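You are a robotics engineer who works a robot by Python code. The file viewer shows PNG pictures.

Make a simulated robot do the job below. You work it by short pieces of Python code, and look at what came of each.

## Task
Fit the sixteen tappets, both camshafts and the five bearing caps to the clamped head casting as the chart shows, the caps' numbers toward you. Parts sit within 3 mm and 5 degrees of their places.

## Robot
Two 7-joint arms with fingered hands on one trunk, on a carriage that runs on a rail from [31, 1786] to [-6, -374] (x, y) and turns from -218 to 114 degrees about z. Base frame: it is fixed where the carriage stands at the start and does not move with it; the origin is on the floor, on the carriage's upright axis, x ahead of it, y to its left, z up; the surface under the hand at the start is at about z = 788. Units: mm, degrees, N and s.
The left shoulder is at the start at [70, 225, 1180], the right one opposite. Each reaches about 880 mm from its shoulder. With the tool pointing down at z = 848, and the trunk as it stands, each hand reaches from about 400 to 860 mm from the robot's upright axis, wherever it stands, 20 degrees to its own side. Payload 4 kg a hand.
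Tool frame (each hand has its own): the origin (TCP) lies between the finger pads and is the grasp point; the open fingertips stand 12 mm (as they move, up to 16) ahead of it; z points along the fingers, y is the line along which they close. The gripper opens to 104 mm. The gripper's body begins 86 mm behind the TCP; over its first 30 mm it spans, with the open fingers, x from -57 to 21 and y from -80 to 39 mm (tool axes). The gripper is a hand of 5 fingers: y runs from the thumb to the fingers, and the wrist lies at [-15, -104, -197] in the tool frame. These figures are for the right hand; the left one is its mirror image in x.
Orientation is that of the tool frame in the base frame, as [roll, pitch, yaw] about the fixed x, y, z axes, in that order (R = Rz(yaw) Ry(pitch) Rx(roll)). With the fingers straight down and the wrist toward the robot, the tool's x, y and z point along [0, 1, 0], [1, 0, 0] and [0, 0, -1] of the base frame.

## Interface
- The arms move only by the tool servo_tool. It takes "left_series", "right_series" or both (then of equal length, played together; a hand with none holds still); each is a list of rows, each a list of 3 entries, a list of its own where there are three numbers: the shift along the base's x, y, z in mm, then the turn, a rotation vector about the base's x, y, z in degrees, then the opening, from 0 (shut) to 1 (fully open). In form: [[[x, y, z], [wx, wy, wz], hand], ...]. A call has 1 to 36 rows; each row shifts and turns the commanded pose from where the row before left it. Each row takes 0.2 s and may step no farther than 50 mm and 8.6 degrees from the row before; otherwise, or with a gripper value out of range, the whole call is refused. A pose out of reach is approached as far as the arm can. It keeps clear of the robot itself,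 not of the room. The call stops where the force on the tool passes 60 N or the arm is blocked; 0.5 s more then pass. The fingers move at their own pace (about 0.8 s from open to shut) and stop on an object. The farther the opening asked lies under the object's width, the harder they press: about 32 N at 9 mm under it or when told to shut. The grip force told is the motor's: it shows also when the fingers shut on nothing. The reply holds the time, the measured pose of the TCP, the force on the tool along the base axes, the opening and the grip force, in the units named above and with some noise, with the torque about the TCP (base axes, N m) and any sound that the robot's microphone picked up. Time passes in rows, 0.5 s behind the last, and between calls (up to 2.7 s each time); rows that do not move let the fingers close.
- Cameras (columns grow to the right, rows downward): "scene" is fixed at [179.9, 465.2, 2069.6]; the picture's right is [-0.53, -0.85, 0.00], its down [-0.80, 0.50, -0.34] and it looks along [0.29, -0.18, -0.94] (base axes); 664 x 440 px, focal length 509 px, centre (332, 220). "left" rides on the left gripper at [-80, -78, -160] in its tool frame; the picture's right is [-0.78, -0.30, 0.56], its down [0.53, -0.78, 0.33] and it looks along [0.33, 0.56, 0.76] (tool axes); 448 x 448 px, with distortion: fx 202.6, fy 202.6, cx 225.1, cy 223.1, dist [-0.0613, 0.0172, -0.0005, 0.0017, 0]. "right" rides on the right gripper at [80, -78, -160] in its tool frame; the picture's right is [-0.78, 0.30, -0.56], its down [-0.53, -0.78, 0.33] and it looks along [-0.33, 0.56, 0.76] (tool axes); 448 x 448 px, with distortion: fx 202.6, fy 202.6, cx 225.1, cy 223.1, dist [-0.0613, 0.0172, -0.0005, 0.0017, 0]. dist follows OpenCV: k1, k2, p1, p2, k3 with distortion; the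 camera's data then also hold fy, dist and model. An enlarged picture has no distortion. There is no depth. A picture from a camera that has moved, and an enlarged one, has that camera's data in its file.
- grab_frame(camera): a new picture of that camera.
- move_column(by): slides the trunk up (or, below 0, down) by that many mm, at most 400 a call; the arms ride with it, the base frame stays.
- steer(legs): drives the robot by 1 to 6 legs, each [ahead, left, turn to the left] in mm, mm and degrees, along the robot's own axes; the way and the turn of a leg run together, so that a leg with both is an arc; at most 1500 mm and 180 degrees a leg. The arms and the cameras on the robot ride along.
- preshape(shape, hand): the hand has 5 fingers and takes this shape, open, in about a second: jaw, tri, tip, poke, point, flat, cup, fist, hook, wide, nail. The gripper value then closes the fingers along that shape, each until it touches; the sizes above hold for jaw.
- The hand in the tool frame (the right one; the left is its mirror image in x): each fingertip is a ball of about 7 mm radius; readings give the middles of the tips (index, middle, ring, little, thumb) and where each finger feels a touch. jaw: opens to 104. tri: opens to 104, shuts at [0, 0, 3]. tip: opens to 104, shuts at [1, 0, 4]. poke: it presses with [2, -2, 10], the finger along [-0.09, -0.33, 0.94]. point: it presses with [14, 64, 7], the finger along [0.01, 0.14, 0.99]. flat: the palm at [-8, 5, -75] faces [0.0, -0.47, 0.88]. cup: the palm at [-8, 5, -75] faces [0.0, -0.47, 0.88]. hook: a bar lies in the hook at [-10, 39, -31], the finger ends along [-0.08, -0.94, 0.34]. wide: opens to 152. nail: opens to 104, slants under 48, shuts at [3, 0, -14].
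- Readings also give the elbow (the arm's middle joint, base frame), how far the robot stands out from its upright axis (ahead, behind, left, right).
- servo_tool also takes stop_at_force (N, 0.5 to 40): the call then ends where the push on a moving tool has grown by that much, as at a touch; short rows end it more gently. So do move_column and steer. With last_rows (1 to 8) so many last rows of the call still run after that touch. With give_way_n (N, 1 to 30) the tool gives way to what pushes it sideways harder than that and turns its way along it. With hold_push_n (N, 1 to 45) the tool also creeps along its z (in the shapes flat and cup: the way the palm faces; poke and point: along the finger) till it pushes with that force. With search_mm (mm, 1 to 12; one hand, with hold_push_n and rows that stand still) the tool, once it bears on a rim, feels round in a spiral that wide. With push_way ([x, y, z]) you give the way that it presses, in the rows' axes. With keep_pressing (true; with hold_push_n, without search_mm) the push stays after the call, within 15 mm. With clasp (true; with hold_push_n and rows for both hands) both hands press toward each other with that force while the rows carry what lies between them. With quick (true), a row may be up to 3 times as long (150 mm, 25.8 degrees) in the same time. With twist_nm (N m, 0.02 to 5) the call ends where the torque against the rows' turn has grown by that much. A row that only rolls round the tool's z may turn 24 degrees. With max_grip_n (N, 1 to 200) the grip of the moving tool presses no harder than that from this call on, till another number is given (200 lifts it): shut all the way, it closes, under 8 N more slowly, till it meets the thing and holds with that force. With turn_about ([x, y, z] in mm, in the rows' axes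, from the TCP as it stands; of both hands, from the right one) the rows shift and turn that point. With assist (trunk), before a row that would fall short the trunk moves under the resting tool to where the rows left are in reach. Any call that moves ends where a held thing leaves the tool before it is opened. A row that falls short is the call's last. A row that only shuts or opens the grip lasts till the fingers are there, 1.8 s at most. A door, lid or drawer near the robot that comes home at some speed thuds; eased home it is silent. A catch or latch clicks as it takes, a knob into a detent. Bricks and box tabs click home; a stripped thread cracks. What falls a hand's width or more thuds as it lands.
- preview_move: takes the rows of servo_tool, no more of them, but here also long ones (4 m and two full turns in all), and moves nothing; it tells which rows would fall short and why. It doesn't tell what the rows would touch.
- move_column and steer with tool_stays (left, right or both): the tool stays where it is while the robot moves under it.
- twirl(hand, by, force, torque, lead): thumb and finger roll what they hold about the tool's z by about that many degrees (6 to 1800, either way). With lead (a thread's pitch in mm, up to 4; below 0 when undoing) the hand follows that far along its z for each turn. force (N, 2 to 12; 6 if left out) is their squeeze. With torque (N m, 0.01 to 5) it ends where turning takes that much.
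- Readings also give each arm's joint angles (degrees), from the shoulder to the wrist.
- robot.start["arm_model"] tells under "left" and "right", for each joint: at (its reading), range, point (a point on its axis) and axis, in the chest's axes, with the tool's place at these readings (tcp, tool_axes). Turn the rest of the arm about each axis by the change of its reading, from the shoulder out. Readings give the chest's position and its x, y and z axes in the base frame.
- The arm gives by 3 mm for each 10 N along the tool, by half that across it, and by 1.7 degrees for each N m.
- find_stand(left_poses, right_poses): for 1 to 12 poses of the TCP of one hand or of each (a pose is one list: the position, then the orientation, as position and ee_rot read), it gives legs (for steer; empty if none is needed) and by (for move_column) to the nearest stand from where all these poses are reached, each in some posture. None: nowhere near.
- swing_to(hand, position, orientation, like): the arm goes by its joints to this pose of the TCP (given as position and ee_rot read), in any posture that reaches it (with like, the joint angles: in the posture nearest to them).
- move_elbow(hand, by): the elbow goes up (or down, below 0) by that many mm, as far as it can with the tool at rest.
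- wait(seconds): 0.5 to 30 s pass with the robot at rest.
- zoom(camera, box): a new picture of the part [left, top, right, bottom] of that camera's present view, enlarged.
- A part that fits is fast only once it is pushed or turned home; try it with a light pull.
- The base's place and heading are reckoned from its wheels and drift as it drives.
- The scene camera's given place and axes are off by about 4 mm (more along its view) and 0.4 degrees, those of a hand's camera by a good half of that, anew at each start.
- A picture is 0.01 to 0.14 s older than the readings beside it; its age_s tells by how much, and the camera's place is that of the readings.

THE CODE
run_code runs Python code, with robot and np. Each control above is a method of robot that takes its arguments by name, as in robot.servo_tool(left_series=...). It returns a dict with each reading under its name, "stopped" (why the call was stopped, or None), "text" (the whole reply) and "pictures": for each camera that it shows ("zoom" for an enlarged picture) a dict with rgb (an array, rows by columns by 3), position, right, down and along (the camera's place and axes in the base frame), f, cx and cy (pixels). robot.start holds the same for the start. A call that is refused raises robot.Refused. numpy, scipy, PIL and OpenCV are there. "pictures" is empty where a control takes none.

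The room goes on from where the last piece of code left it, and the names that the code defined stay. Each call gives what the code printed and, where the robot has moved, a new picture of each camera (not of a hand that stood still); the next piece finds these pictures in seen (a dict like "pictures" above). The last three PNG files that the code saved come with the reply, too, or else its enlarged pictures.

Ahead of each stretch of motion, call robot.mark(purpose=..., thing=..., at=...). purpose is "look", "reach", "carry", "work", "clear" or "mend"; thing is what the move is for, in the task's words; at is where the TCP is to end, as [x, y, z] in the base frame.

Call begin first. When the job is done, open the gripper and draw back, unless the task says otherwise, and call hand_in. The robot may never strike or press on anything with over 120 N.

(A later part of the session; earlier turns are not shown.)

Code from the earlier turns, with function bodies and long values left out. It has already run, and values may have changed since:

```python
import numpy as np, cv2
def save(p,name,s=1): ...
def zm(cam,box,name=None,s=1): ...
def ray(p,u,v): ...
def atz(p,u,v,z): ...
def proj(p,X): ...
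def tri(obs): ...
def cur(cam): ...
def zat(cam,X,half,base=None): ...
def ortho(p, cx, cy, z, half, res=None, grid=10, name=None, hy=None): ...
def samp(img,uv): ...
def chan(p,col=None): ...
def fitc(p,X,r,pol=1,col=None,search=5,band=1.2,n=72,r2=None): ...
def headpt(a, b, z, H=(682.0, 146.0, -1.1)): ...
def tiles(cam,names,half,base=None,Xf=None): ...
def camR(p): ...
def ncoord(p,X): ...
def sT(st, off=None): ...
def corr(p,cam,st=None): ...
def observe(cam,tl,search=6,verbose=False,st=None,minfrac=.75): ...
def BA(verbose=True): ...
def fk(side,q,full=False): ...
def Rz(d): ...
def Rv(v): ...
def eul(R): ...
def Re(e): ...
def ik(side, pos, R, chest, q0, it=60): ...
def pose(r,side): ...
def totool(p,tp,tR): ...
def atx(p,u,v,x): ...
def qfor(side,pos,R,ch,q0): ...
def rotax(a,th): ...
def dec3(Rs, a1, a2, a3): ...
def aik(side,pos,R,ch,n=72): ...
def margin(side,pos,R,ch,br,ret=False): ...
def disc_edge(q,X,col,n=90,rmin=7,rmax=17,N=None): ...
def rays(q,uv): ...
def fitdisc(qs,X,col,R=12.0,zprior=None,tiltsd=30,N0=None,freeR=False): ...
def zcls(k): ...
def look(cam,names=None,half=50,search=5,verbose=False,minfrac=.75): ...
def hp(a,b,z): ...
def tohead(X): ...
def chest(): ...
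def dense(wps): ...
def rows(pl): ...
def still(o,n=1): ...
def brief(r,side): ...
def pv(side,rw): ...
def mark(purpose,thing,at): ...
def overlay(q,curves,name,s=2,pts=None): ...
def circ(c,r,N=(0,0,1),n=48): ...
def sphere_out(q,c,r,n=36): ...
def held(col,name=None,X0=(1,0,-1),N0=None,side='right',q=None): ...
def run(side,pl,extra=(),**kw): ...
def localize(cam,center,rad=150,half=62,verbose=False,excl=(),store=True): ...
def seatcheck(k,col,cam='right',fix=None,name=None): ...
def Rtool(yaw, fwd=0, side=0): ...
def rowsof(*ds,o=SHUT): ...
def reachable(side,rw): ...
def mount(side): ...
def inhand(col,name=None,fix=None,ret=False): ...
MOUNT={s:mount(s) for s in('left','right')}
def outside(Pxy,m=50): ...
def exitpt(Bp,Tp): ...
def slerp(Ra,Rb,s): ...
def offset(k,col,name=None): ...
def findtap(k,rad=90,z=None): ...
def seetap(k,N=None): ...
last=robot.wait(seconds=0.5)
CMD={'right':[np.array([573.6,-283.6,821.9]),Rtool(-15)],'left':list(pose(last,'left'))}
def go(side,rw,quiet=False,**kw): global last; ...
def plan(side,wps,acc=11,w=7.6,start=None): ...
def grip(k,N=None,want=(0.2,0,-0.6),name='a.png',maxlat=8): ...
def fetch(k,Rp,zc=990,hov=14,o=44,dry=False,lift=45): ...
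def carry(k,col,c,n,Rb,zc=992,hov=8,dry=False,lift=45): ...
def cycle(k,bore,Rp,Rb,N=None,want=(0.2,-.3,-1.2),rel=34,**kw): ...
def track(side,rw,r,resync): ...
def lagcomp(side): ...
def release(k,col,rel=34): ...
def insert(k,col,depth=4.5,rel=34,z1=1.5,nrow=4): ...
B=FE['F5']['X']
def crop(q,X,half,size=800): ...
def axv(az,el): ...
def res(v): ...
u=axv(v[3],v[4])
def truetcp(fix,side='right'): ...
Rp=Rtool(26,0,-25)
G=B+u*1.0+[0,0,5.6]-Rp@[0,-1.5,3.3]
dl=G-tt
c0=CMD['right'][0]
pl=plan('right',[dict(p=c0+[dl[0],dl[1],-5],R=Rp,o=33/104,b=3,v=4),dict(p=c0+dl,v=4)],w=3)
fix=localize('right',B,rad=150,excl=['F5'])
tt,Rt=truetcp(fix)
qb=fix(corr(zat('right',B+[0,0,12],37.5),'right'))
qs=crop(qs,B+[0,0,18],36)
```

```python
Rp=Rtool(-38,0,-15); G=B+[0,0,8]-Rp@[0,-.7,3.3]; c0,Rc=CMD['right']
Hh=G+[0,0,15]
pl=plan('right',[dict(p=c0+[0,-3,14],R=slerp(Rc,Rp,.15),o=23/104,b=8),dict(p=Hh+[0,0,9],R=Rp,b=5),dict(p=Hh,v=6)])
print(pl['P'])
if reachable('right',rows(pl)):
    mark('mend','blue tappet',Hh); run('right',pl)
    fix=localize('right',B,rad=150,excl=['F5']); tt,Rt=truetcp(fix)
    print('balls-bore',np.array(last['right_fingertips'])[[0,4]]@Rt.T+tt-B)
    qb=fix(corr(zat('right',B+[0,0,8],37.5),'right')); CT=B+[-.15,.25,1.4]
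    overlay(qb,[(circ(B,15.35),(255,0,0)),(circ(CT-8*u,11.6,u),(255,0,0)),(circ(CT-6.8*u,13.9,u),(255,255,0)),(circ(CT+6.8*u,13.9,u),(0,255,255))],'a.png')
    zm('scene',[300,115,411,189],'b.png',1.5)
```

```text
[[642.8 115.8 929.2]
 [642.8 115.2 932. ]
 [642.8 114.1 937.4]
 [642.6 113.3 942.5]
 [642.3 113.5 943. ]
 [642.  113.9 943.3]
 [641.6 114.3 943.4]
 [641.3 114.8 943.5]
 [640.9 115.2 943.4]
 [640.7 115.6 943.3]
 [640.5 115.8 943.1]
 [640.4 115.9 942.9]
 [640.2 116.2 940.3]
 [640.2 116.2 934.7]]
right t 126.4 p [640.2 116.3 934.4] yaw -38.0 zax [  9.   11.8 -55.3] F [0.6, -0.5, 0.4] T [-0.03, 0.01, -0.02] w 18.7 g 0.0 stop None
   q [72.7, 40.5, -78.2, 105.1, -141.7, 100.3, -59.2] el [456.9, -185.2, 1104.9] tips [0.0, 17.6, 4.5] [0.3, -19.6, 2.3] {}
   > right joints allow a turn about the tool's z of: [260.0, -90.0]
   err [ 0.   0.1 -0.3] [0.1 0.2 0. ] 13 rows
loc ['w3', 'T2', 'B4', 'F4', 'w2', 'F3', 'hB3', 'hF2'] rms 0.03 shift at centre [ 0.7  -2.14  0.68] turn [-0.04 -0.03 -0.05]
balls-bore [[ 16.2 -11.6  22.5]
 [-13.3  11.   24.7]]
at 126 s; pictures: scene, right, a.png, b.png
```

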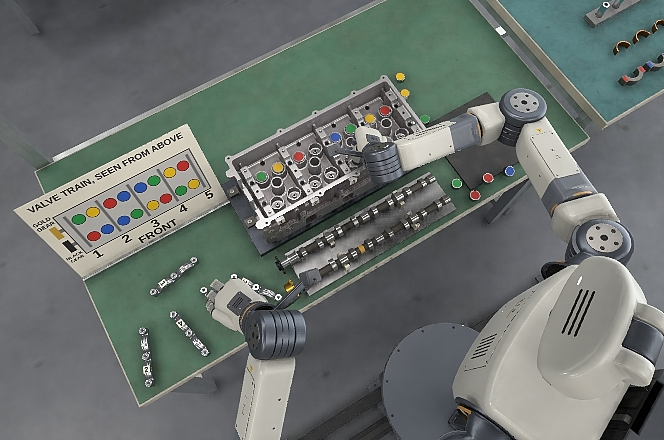

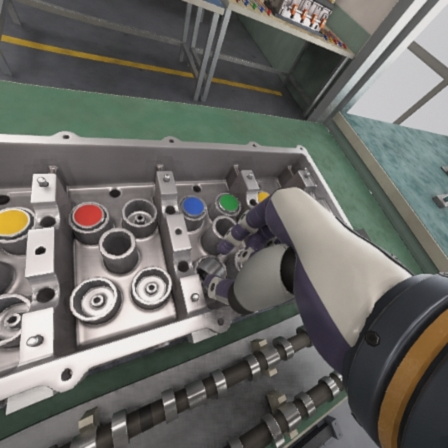

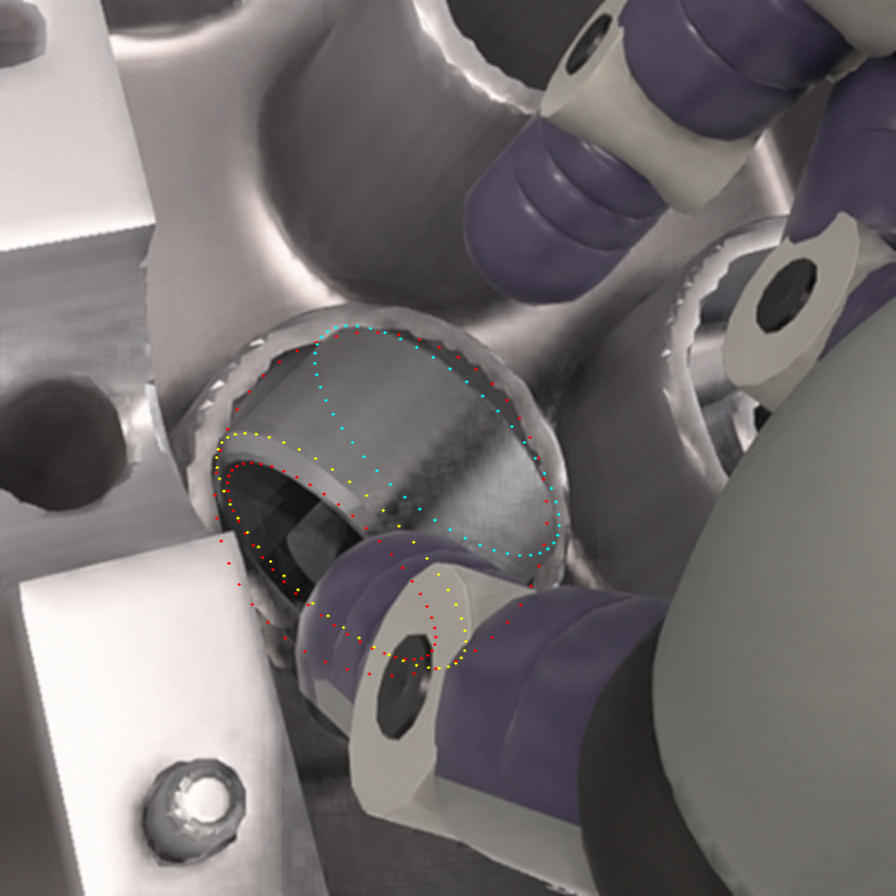

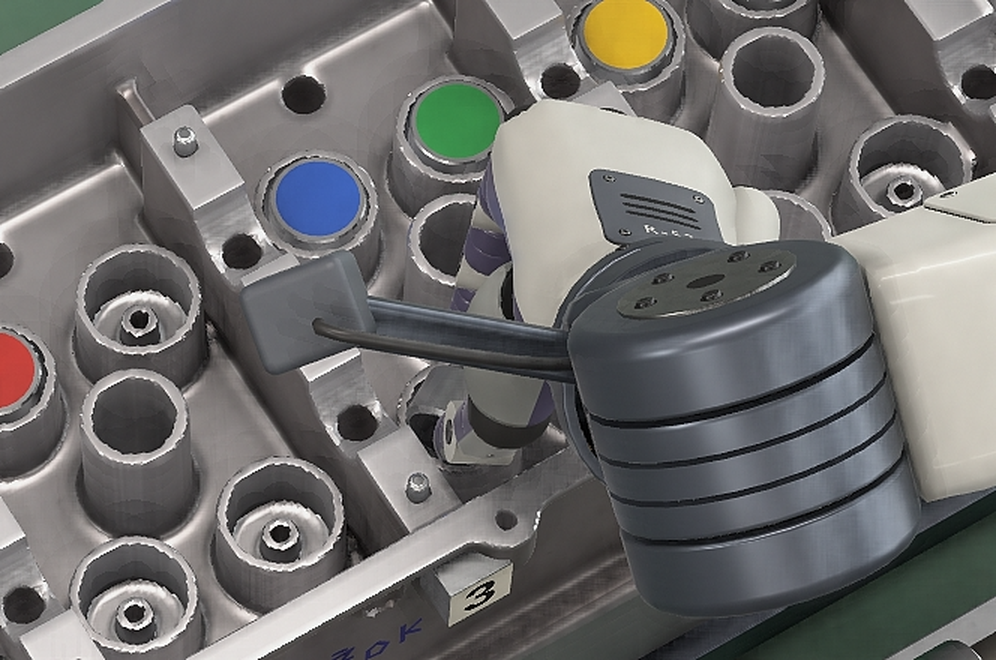

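```python
mark('mend','blue tappet',tt+[-1,.2,-16.3])
r=go('right',rowsof([-.6,.1,-4.3],[-.4,.1,-4],[0,0,-4],[0,0,-4],o=23/104),stop_at_force=4)
fix=localize('right',B,rad=150,excl=['F5']); tt,Rt=truetcp(fix)
bb=np.array(last['right_fingertips'])[[0,4]]@Rt.T+tt-B; print('balls-bore',bb)
if bb[:,2].mean()<10:
    r=go('right',still(0.0),max_grip_n=32)
    fix=localize('right',B,rad=150,excl=['F5']); tt,Rt=truetcp(fix)
    print('balls-bore',np.array(last['right_fingertips'])[[0,4]]@Rt.T+tt-B)
qb=fix(corr(zat('right',B+[0,0,8],37.5),'right'))
overlay(qb,[(circ(B,15.35),(255,0,0)),(circ(CT-8*u,11.6,u),(255,0,0)),(circ(CT-6.8*u,13.9,u),(255,255,0)),(circ(CT+6.8*u,13.9,u),(0,255,255))],'a.png');
```

```text
right t 127.8 p [639.5 115.6 919.1] yaw -38.0 zax [  8.8  11.8 -55.4] F [3.2, -0.9, 3.0] T [0.05, 0.13, -0.03] w 20.4 g 0.0 stop None
   q [71.3, 40.5, -79.0, 104.8, -142.9, 99.0, -58.4] el [456.2, -188.2, 1096.7] tips [0.0, 17.6, 4.5] [1.1, -17.9, 3.3] {'right_touch': [[-0.5, 31.8, -13.2], None, None, None, [-4.8, -37.0, -24.0]]}
   > right joints allow a turn about the tool's z of: [260.0, -90.0]
loc ['w3', 'T2', 'B4', 'F4', 'w2', 'F3', 'hB3', 'hF2'] rms 0.03 shift at centre [ 0.52 -1.18 -0.35] turn [-0.03  0.04 -0.  ]
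balls-bore [[ 15.1 -12.8   6.4]
 [-12.4   9.6   8. ]]
right t 128.8 p [638.9 115.7 917.8] yaw -37.9 zax [  8.9  11.7 -55.4] F [0.1, 0.9, 0.9] T [-0.01, 0.04, -0.04] w 14.0 g 8.1 stop None
   q [71.3, 40.5, -79.1, 104.9, -143.0, 99.0, -58.3] el [457.3, -185.5, 1099.3] tips [0.5, 13.2, 4.6] [0.1, -15.5, 3.2] {'right_touch': [[2.4, 8.0, 4.1], None, None, None, [-2.8, -11.3, 6.5]]}
   > right joints allow a turn about the tool's z of: [260.0, -90.0]
loc ['T3', 'w3', 'T2', 'B4', 'F4', 'w2', 'F3', 'hB3', 'hF2'] rms 0.04 shift at centre [-0.25 -0.79  1.88] turn [-0.   -0.07  0.  ]
balls-bore [[ 10.7  -9.    6.4]
 [-12.4   8.    7.7]]
at 129 s; pictures: scene, right, a.png
```

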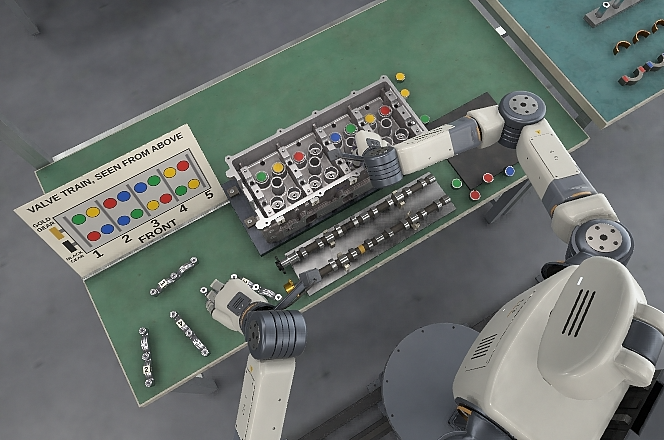

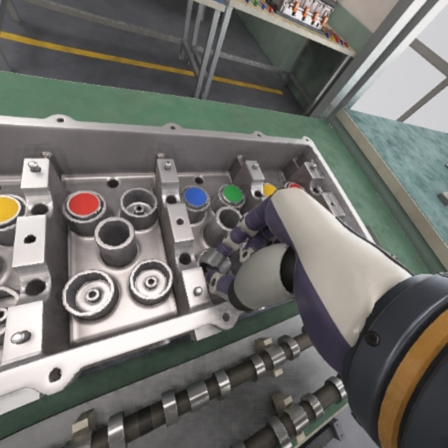

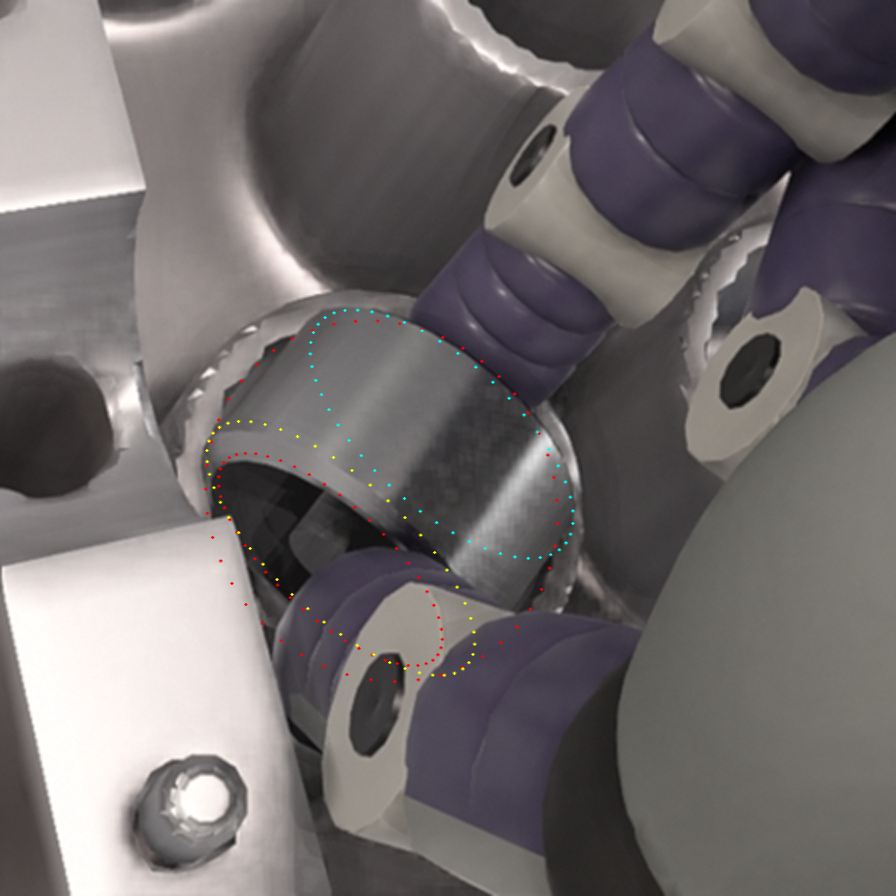

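```python
mark('mend','blue tappet',tt+[0,0,3])
r=go('right',still(0.0,1)+rowsof([0,0,1.5],[0,0,1.5],o=0.0),max_grip_n=200,stop_at_force=35)
fix=localize('right',B,rad=150,excl=['F5']); tt,Rt=truetcp(fix)
print('balls-bore',np.array(last['right_fingertips'])[[0,4]]@Rt.T+tt-B)
qb=fix(corr(zat('right',B+[0,0,8],37.5),'right'))
overlay(qb,[(circ(B,15.35),(255,0,0)),(circ(CT-8*u,11.6,u),(255,0,0)),(circ(CT-6.8*u,13.9,u),(255,255,0)),(circ(CT+6.8*u,13.9,u),(0,255,255))],'a.png');
```

```text
right t 129.9 p [639.7 114.8 919.2] yaw -38.0 zax [  9.   11.8 -55.3] F [-1.3, -0.1, -3.5] T [-0.05, -0.01, -0.06] w 12.1 g 17.2 stop None
   q [71.4, 40.5, -79.1, 105.0, -142.9, 99.2, -58.3] el [458.0, -187.0, 1098.4] tips [0.8, 11.7, 4.4] [0.4, -13.7, 3.2] {'right_touch': [[2.2, 8.4, 3.8], None, None, None, [-0.2, -9.6, 2.1]]}
   > right joints allow a turn about the tool's z of: [260.0, -90.0]
loc ['T3', 'w3', 'T2', 'B4', 'F4', 'w2', 'F3', 'hB3', 'hF2'] rms 0.04 shift at centre [ 0.1  -0.33  0.69] turn [ 0.   -0.   -0.07]
balls-bore [[ 10.   -8.5   7.1]
 [-10.5   6.6   8.2]]
at 130 s; pictures: scene, a.png
```

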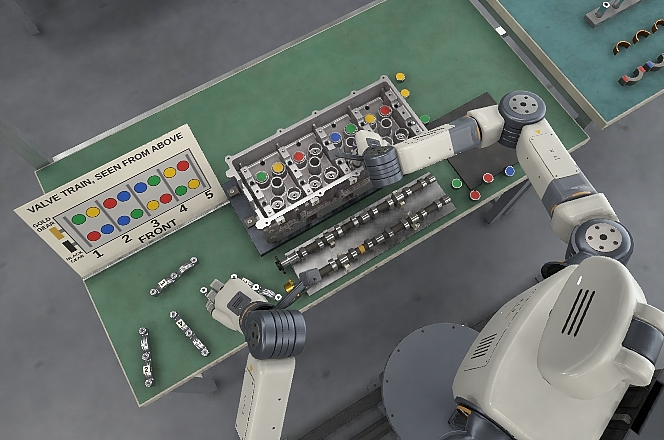

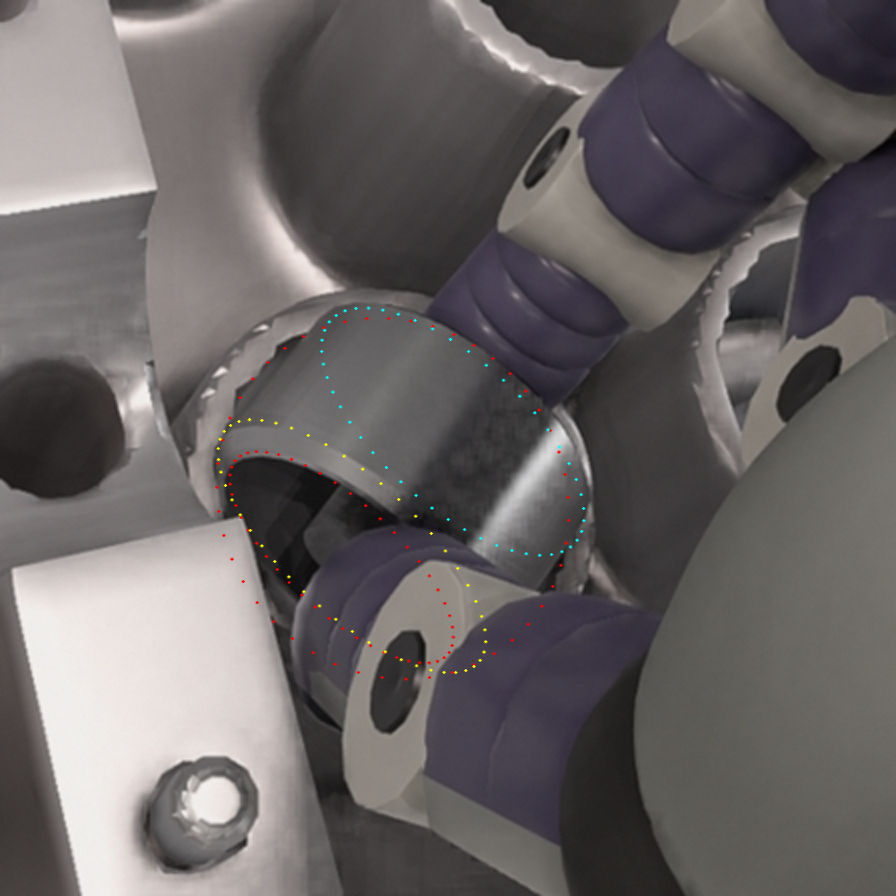

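```python
def peek():
    global fix,tt,Rt,qb
    fix=localize('right',B,rad=150,excl=['F5']); tt,Rt=truetcp(fix)
    print('balls-bore',np.array(last['right_fingertips'])[[0,4]]@Rt.T+tt-B)
    qb=fix(corr(zat('right',B+[0,0,8],37.5),'right'))
    overlay(qb,[(circ(B,15.35),(255,0,0)),(circ(CT-8*u,11.6,u),(255,0,0)),(circ(CT-6.8*u,13.9,u),(255,255,0)),(circ(CT+6.8*u,13.9,u),(0,255,255))],'a.png')
mark('mend','blue tappet',tt+[0,0,6])
r=go('right',rowsof(*[[0,0,1.5]]*4,o=0.0),stop_at_force=35); peek()
```

```text
right t 131.3 p [639.4 116.3 927.6] yaw -38.0 zax [  9.   11.9 -55.3] F [0.2, 1.0, -0.9] T [0.02, 0.02, 0.0] w 11.6 g 15.3 stop None
   q [72.1, 40.5, -78.7, 105.0, -142.3, 99.7, -58.8] el [458.2, -187.6, 1101.2] tips [0.8, 11.7, 4.4] [0.4, -13.4, 2.6] {'right_touch': [[0.8, 8.0, 3.5], None, None, None, [-0.2, -8.8, 1.4]]}
   > right joints allow a turn about the tool's z of: [260.0, -90.0]
loc ['T3', 'w3', 'T2', 'B4', 'F4', 'w2', 'F3', 'hB3', 'hF2', 'hF3'] rms 0.05 shift at centre [-1.2  -1.06  0.09] turn [-0.01  0.07 -0.13]
balls-bore [[11.3 -7.7 15.1]
 [-9.1  7.1 16.9]]
at 131 s; pictures: scene, right, a.png
```

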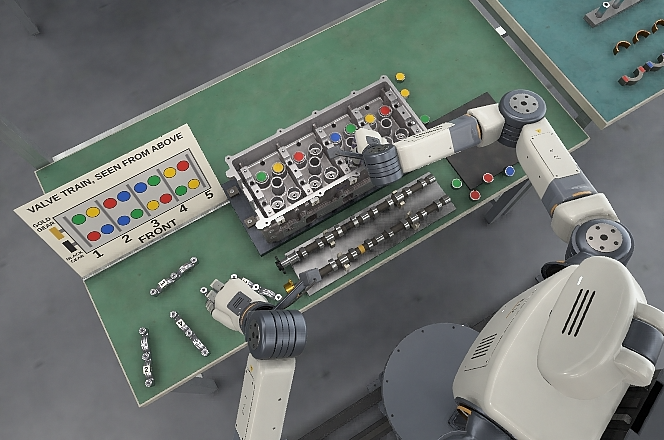

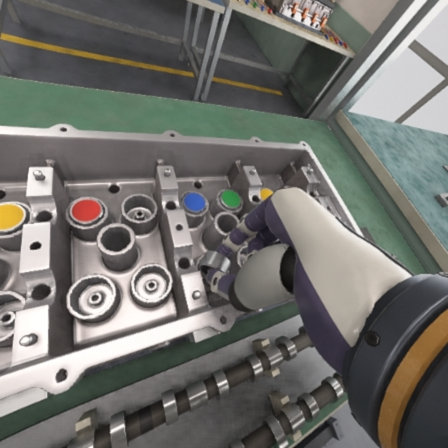

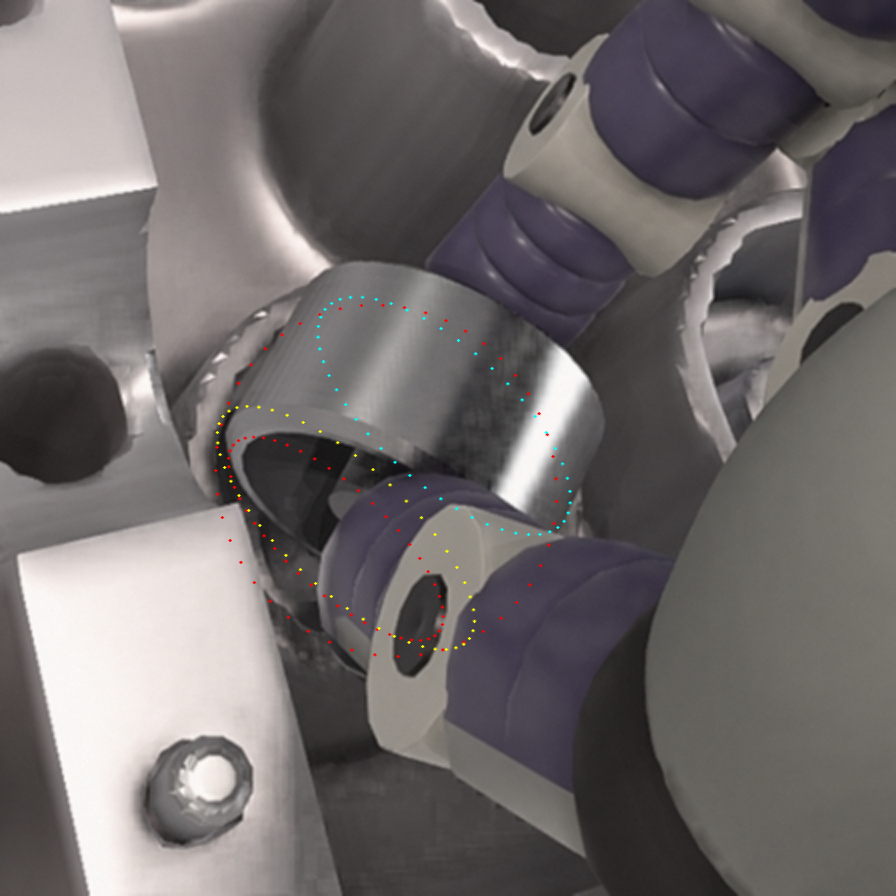

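```python
Rs_=Rtool(-10,-38,0); c0,Rc=CMD['right']
piv=np.array([605,-245,790.6]); Hs=piv+[0,0,14]-Rs_@[-1,-8,22.5]
pl=plan('right',[dict(p=c0+[3,-3,78],R=Rc,b=30,v=25),dict(p=[Hs[0]+5,-150,1005],R=slerp(Rc,Rs_,.35),b=45,v=32),dict(p=Hs+[0,0,70],R=Rs_,b=40,v=32),dict(p=Hs,v=15)],acc=8,w=6)
print(pl['P'])
if reachable('right',rows(pl)):
    mark('mend','blue tappet',Hs); run('right',pl)
    tt,Rt=pose(last,'right'); qb=corr(zat('right',tt,37.5),'right'); Rt=camR(qb)@MOUNT['right'][1].T; tt=qb['position']-Rt@MOUNT['right'][0]
    cc=tt+Rt@[-1,-.8,9]; uu=Rt[:,1]
    overlay(qb,[(circ(cc-8*uu,11.6,uu),(255,0,0)),(circ(cc-6.8*uu,13.9,uu),(255,255,0)),(circ(cc+6.8*uu,13.9,uu),(0,255,255))],'a.png');
```

```text
[[ 639.4  115.8  926.9]
 [ 639.8  115.4  936.9]
 [ 640.5  114.8  954.9]
 [ 641.4  113.6  979.3]
 [ 640.5  102.  1000.3]
 [ 636.6   74.6 1004.9]
 [ 631.8   42.9 1004.9]
 [ 627.1   11.3 1004.9]
 [ 622.3  -20.4 1005. ]
 [ 617.5  -52.  1005. ]
 [ 612.7  -83.7 1005. ]
 [ 608.  -115.3 1004.6]
 [ 604.2 -144.8  997.1]
 [ 602.1 -166.3  983.8]
 [ 600.8 -185.5  963.7]
 [ 599.8 -203.6  942.7]
 [ 599.  -218.7  925.1]
 [ 598.6 -227.7  912.4]
 [ 598.3 -232.3  903.9]
 [ 598.  -237.   892.6]
 [ 597.8 -240.8  878.1]
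 [ 597.7 -242.5  863.2]
 [ 597.7 -242.7  848.3]
 [ 597.7 -242.7  834.3]
 [ 597.7 -242.7  827.3]]
right hand would fall short: row 14, 15, 16, 17, 18, 19, 20, 21, 22, 23 (row 14: joint 5 at its end (1 is at the shoulder); short by 4.0 mm and 1.0 degrees; another posture of the arm reaches the last pose; with assist the robot looks for a place from which the rows are in reach)
right fingertips at the last pose, as now bent (base frame): [[610.0, -243.0, 831.0], [559.0, -243.0, 871.0], [551.0, -260.0, 876.0], [545.0, -270.0, 879.0], [588.0, -240.0, 817.0]]
at 131 s; pictures: scene
```

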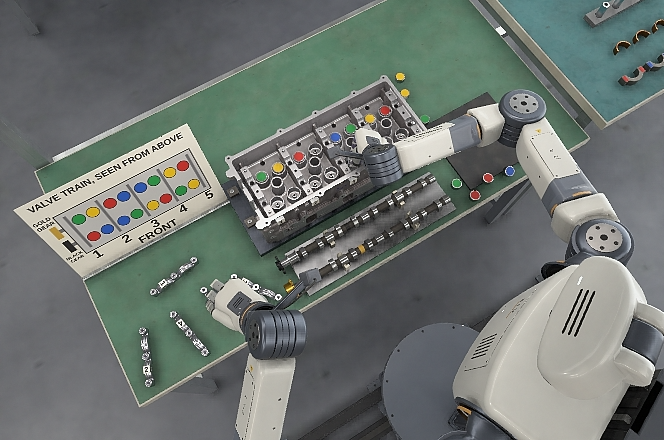

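```python
def mkset(yaw,piv,tilt=38):
    Rs_=Rtool(yaw,-tilt,0); Hs=np.array(piv)+[0,0,14]-Rs_@[-1,-8,22.5]
    return plan('right',[dict(p=c0+[3,-3,78],R=Rc,b=30,v=25),dict(p=[Hs[0]+5,-150,1005],R=slerp(Rc,Rs_,.35),b=45,v=32),dict(p=Hs+[0,0,70],R=Rs_,b=40,v=32),dict(p=Hs,v=15)],acc=8,w=6),Rs_,Hs
for piv in ([645,-250,790.6],[640,-340,790.6],[760,-330,782.7]):
    for yaw in(-60,-35,-10,15,35):
        pl,_,_=mkset(yaw,piv); t=robot.preview_move(right_series=rows(pl))['text']; print(piv,yaw,len(pl['P']),t.split('\n')[0][:170])
```

```text
[645, -250, 790.6] -60 26 every row is in reach
[645, -250, 790.6] -35 25 right hand would fall short: row 15, 16, 17, 18, 19, 21, 24 (row 15: joint 5 at its end (1 is at the shoulder); short by 8.0 mm and 1.0 degrees; another posture of the ar
[645, -250, 790.6] -10 25 right hand would fall short: row 15, 16, 17, 18, 19, 20, 21, 22, 23 (row 15: joint 5 at its end (1 is at the shoulder); short by 28.0 mm and 6.0 degrees; another posture 
[645, -250, 790.6] 15 27 right hand would fall short: row 21, 22, 23, 24, 25, 26 (row 21: joint 3, 5 at its end (1 is at the shoulder); short by 12.0 mm and 1.0 degrees; another posture of the ar
[645, -250, 790.6] 35 29 every row is in reach
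[640, -340, 790.6] -60 26 every row is in reach
[640, -340, 790.6] -35 26 right hand would fall short: row 16, 18, 20 (row 16: joint 5 at its end (1 is at the shoulder); short by 21.0 mm and 3.0 degrees; another posture of the arm reaches the l
[640, -340, 790.6] -10 26 right hand would fall short: row 16, 17, 18, 24 (row 16: joint 3, 5 at its end (1 is at the shoulder); short by 31.0 mm and 5.0 degrees; another posture of the arm reache
[640, -340, 790.6] 15 27 every row is in reach
[640, -340, 790.6] 35 29 every row is in reach
[760, -330, 782.7] -60 27 every row is in reach
[760, -330, 782.7] -35 27 right hand would fall short: row 19, 20, 22, 26 (row 19: joint 3, 5 at its end (1 is at the shoulder); short by 25.0 mm and 4.0 degrees; another posture of the arm reache
[760, -330, 782.7] -10 27 right hand would fall short: row 17, 18, 19, 20, 21, 22, 23, 24, 26 (row 17: joint 5 at its end (1 is at the shoulder); short by 22.0 mm and 3.0 degrees; another posture 
[760, -330, 782.7] 15 28 right hand would fall short: row 18 (row 18: joint 5 at its end (1 is at the shoulder); short by 26.0 mm and 5.0 degrees; another posture of the arm reaches the last pose
[760, -330, 782.7] 35 30 right hand would fall short: row 18, 19, 20, 21, 22, 23, 25 (row 18: joint 7 at its end (1 is at the shoulder); short by 9.0 mm and 2.0 degrees; another posture of the ar
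at 131 s; pictures: scene
```

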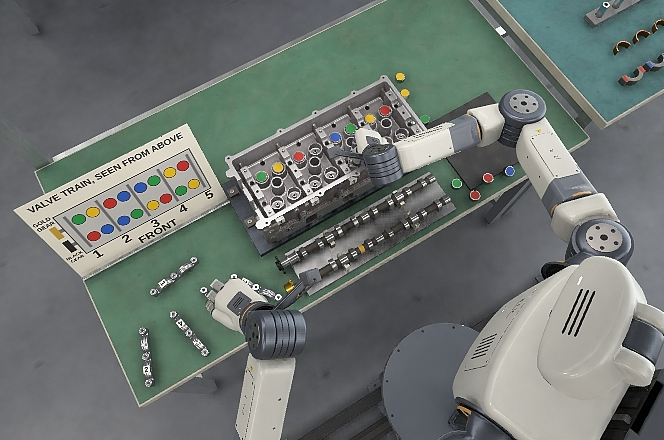

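```python
piv=np.array([630,-255,790.6]); pl,Rs_,Hs=mkset(35,piv)
if not reachable('right',rows(pl)): piv=np.array([645,-250,790.6]); pl,Rs_,Hs=mkset(35,piv)
mark('mend','blue tappet',Hs); run('right',pl)
def peek2():
    global tt,Rt,qb,cc
    tt,Rt=pose(last,'right'); qb=corr(zat('right',tt+Rt@[0,0,8],40),'right'); Rt=camR(qb)@MOUNT['right'][1].T; tt=qb['position']-Rt@MOUNT['right'][0]
    cc=tt+Rt@[-1,-.8,9]; uu=Rt[:,1]
    overlay(qb,[(circ(cc-8*uu,11.6,uu),(255,0,0)),(circ(cc-6.8*uu,13.9,uu),(255,255,0)),(circ(cc+6.8*uu,13.9,uu),(0,255,255))],'a.png')
peek2(); qs=crop(corr(zat('scene',tt,37),'scene'),tt,50); overlay(qs,[],'b.png',s=1);
```

```text
right t 137.4 p [ 621.  -258.6  827.7] yaw 34.7 zax [ 28.9  20.  -45.3] F [0.7, 0.3, -0.9] T [0.01, -0.03, 0.01] w 11.3 g 14.6 stop None
   q [96.2, 91.9, -147.9, 84.6, -121.8, -41.5, -156.4] el [261.4, -400.6, 1171.3] tips [0.8, 11.7, 4.4] [2.5, -13.4, 3.0] {'right_touch': [[1.0, 8.2, 3.6], None, None, None, [1.9, -9.8, 3.0]]}
   > right joints allow a turn about the tool's z of: [30.0, -60.0]
   err [-2.2 -0.1  0.4] [-0.1  0.2 -0.3] 28 rows
at 137 s; pictures: scene, right, a.png, b.png
```

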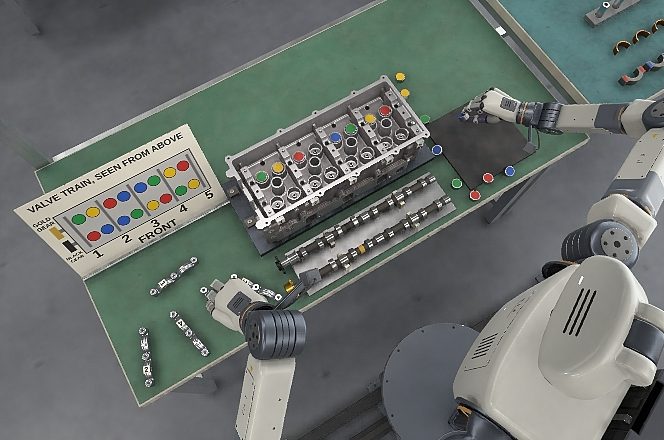

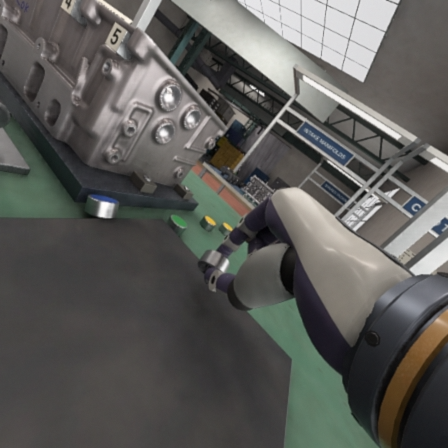

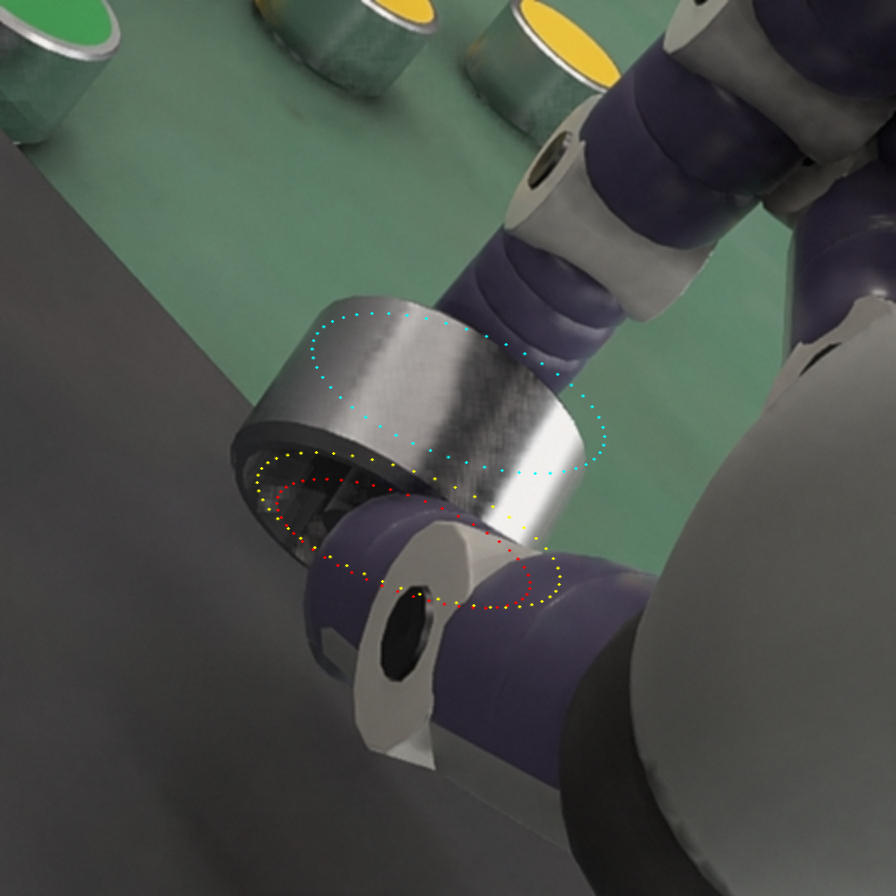

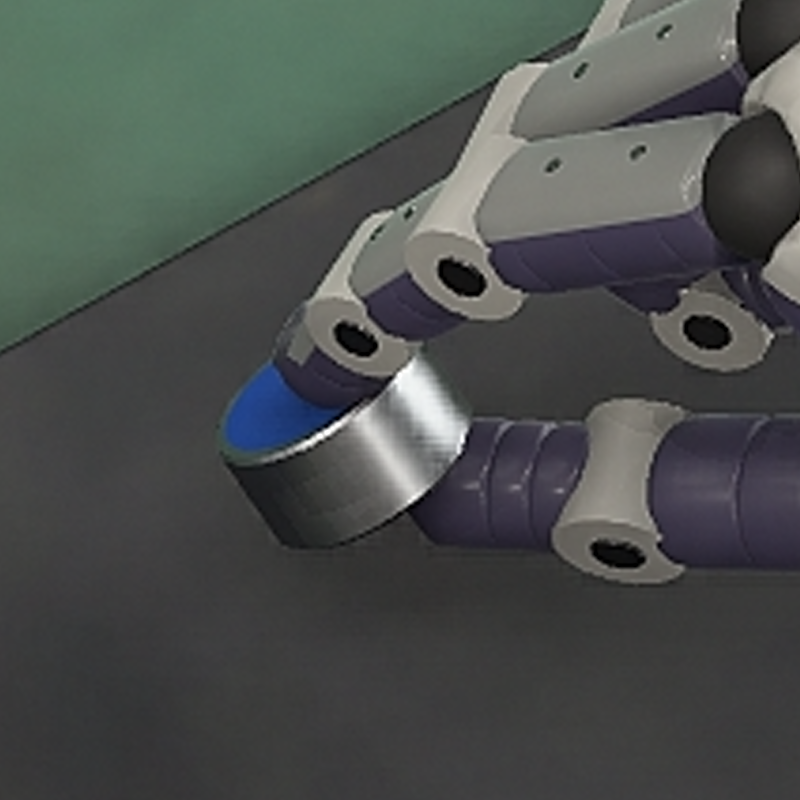

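```python
mark('mend','blue tappet',Hs-[0,0,14])
r=go('right',rowsof([0,0,-5],[0,0,-4],[0,0,-2],[0,0,-2],[0,0,-1.5],[0,0,-1.5],[0,0,-1.5],o=0.0),stop_at_force=2.5)
print(CMD['right'][0],Hs)
peek2(); qs=crop(corr(zat('scene',tt,37),'scene'),tt,50); overlay(qs,[],'b.png',s=1);
```

```text
right t 139.5 p [ 622.2 -257.2  812.8] yaw 34.8 zax [ 28.8  20.  -45.3] F [1.0, 0.6, 1.1] T [0.03, 0.01, 0.02] w 11.4 g 17.5 stop stopped in row 7 (right hand): the force on the tool changed by as much as was asked; the commanded pose now lies on the row's line, as far along as the tool got
   q [91.2, 88.4, -147.3, 82.6, -116.4, -45.1, -159.1] el [280.8, -392.8, 1166.4] tips [6.4, 11.1, 3.6] [-3.6, -10.7, 2.3] {'right_touch': [[4.9, 8.0, 3.9], None, None, None, [-1.2, -6.5, 2.7]]}
   > right joints allow a turn about the tool's z of: [30.0, -60.0]
   > stopped in row 7 (right hand): the force on the tool changed by as much as was asked; the commanded pose now lies on the row's line, as far along as the tool got
[ 622.2 -257.2  812.8] [ 623.2 -258.5  827.3]
at 140 s; pictures: scene, right, a.png, b.png
```

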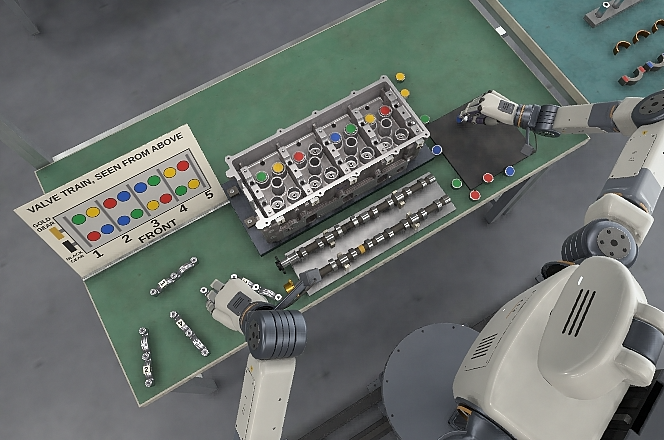

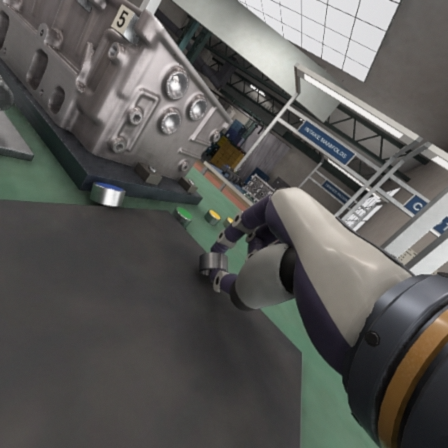

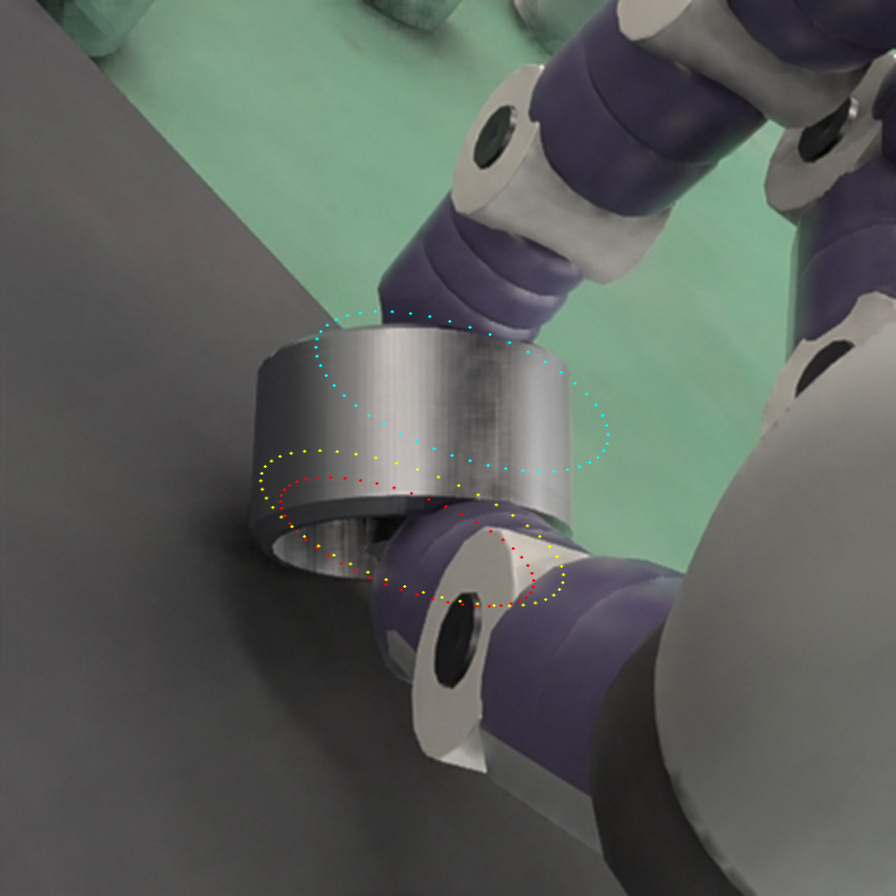

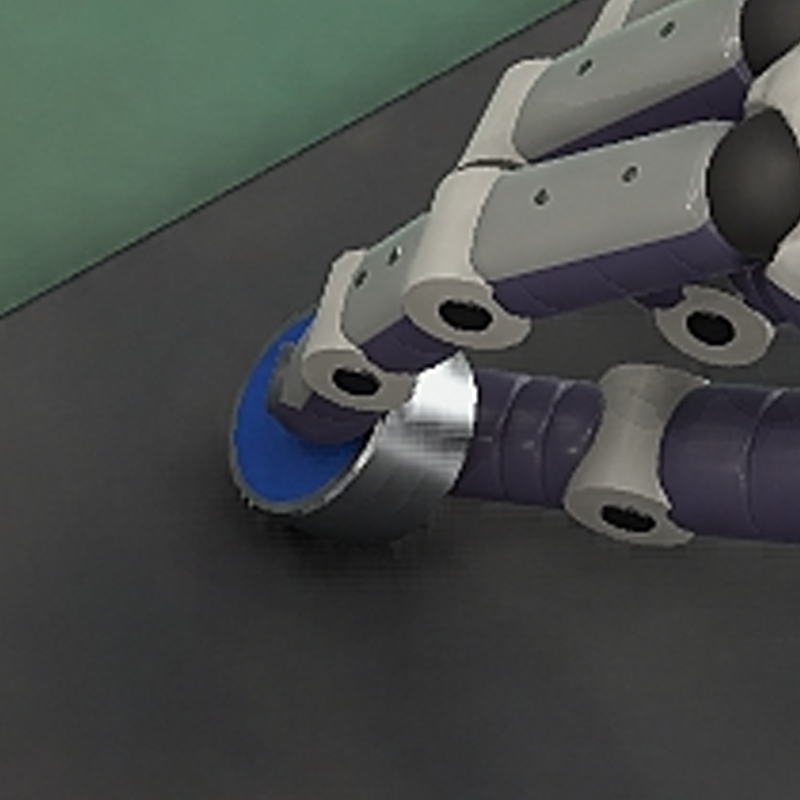

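```python
c0,Rc=CMD['right']; Rn=Rtool(35,-43,0); pv_=c0+Rc@[1,-7,22.5]
pl=plan('right',[dict(p=pv_+Rn@Rc.T@(c0-pv_)+[0,0,.5],R=Rn)],w=2.5)
if reachable('right',rows(pl)):
    mark('mend','blue tappet',pl['P'][-1]); run('right',pl,max_grip_n=5)
peek2(); qs=crop(corr(zat('scene',tt,37),'scene'),tt,50); overlay(qs,[],'b.png',s=1);
```

```text
right t 140.8 p [ 621.9 -259.   812.3] yaw 35.1 zax [ 32.   22.2 -42. ] F [0.5, -0.6, 0.0] T [0.0, -0.01, 0.04] w 12.7 g 2.8 stop None
   q [86.2, 85.9, -147.5, 80.4, -110.7, -54.7, -162.4] el [290.5, -388.0, 1159.5] tips [1.1, 12.6, 4.8] [0.4, -15.2, 3.2] {'right_touch': [[0.5, 7.7, 4.4], None, None, None, [0.1, -8.8, 1.9]]}
   > right joints allow a turn about the tool's z of: [50.0, -60.0]
   err [ 1.3 -0.6 -0.2] [-0.4 -0.   0.1] 5 rows
at 141 s; pictures: scene, right, a.png, b.png
```

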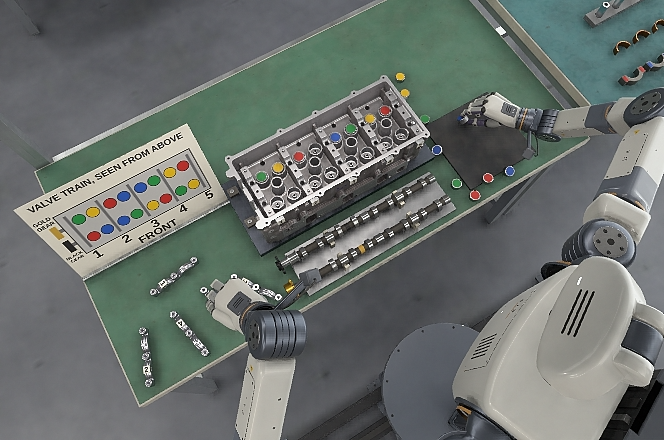

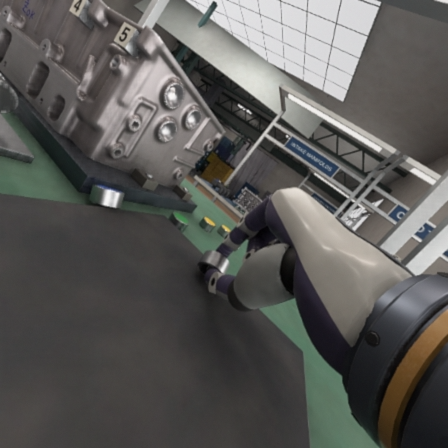

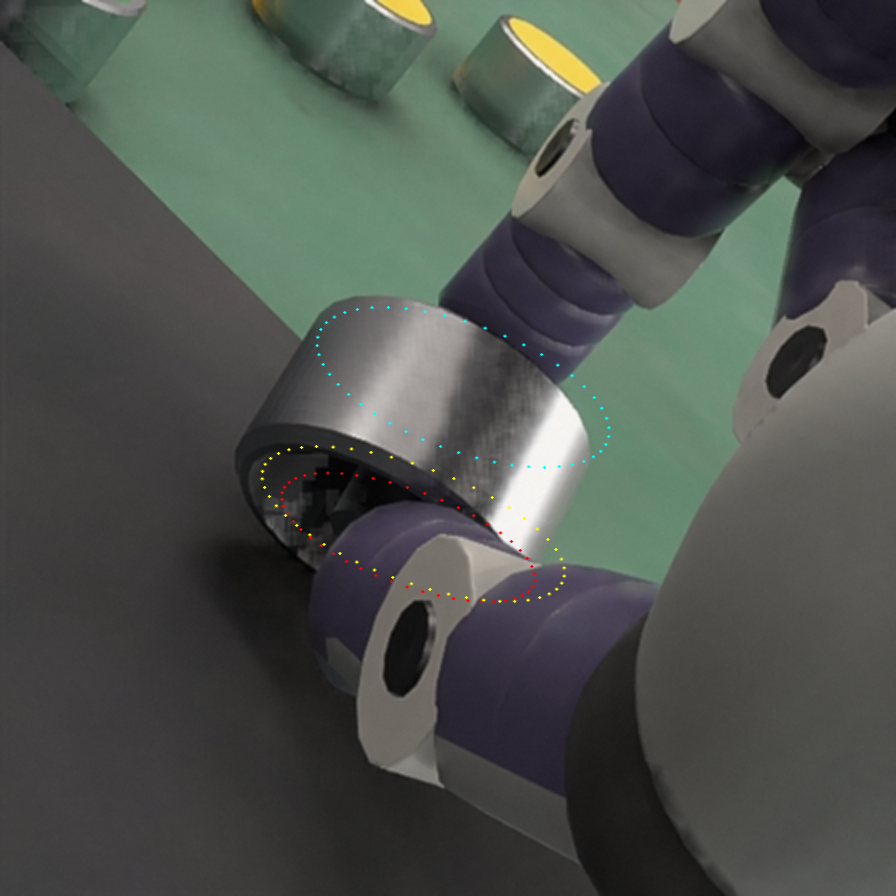

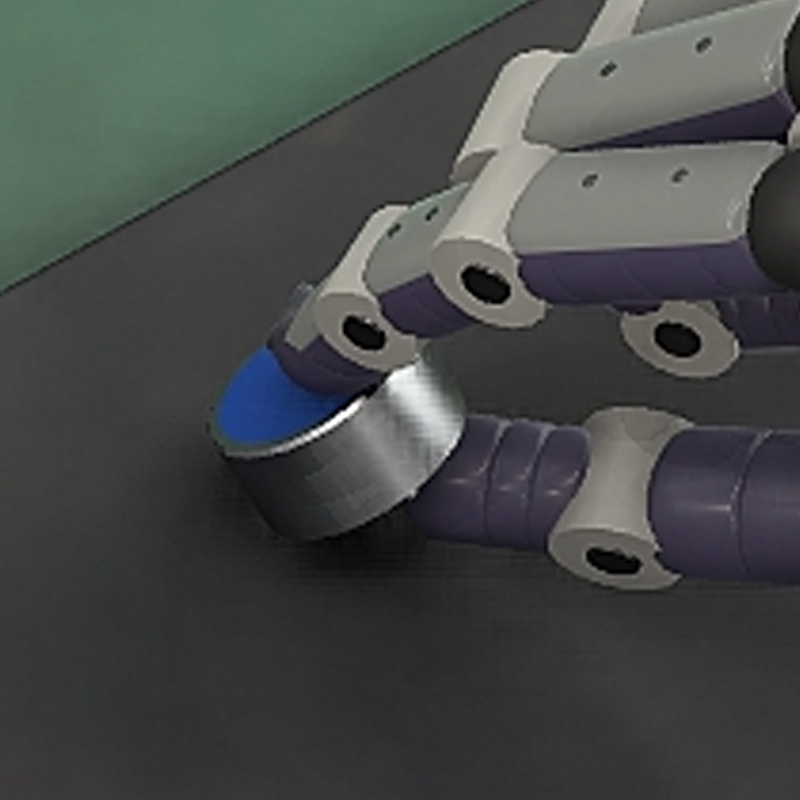

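```python
bk=-np.array([np.cos(np.radians(35)),np.sin(np.radians(35)),0]); Z=np.array([0,0,1.])
seq=[(0,2,13),(2,1.5,19),(4,2,25),(5,2,31),(6,1.5,37),(6,1,42),(4,3,44)]
rw=[[[float(x) for x in bk*b+Z*u_],[0,0,0],o/104] for b,u_,o in seq]
if reachable('right',rw):
    mark('mend','blue tappet',CMD['right'][0]+bk*27+Z*13); go('right',rw)
tt=pose(last,'right')[0]; qs=crop(corr(zat('scene',tt,37),'scene'),tt-bk*15,60); overlay(qs,[],'b.png',s=1); zm('right',[130,190,290,350],'a.png',2);
```

```text
right t 142.7 p [ 599.4 -275.6  824.8] yaw 35.1 zax [ 32.   22.2 -42. ] F [0.8, 0.5, 0.1] T [-0.02, 0.01, -0.01] w 43.1 g 0.0 stop None
   q [87.4, 91.9, -145.7, 82.7, -117.4, -53.0, -160.2] el [258.9, -403.7, 1164.2] tips [0.4, 28.7, 3.7] [-1.0, -29.7, 2.9] {}
   > right joints allow a turn about the tool's z of: [60.0, -60.0]
at 143 s; pictures: scene, right, b.png, a.png
```

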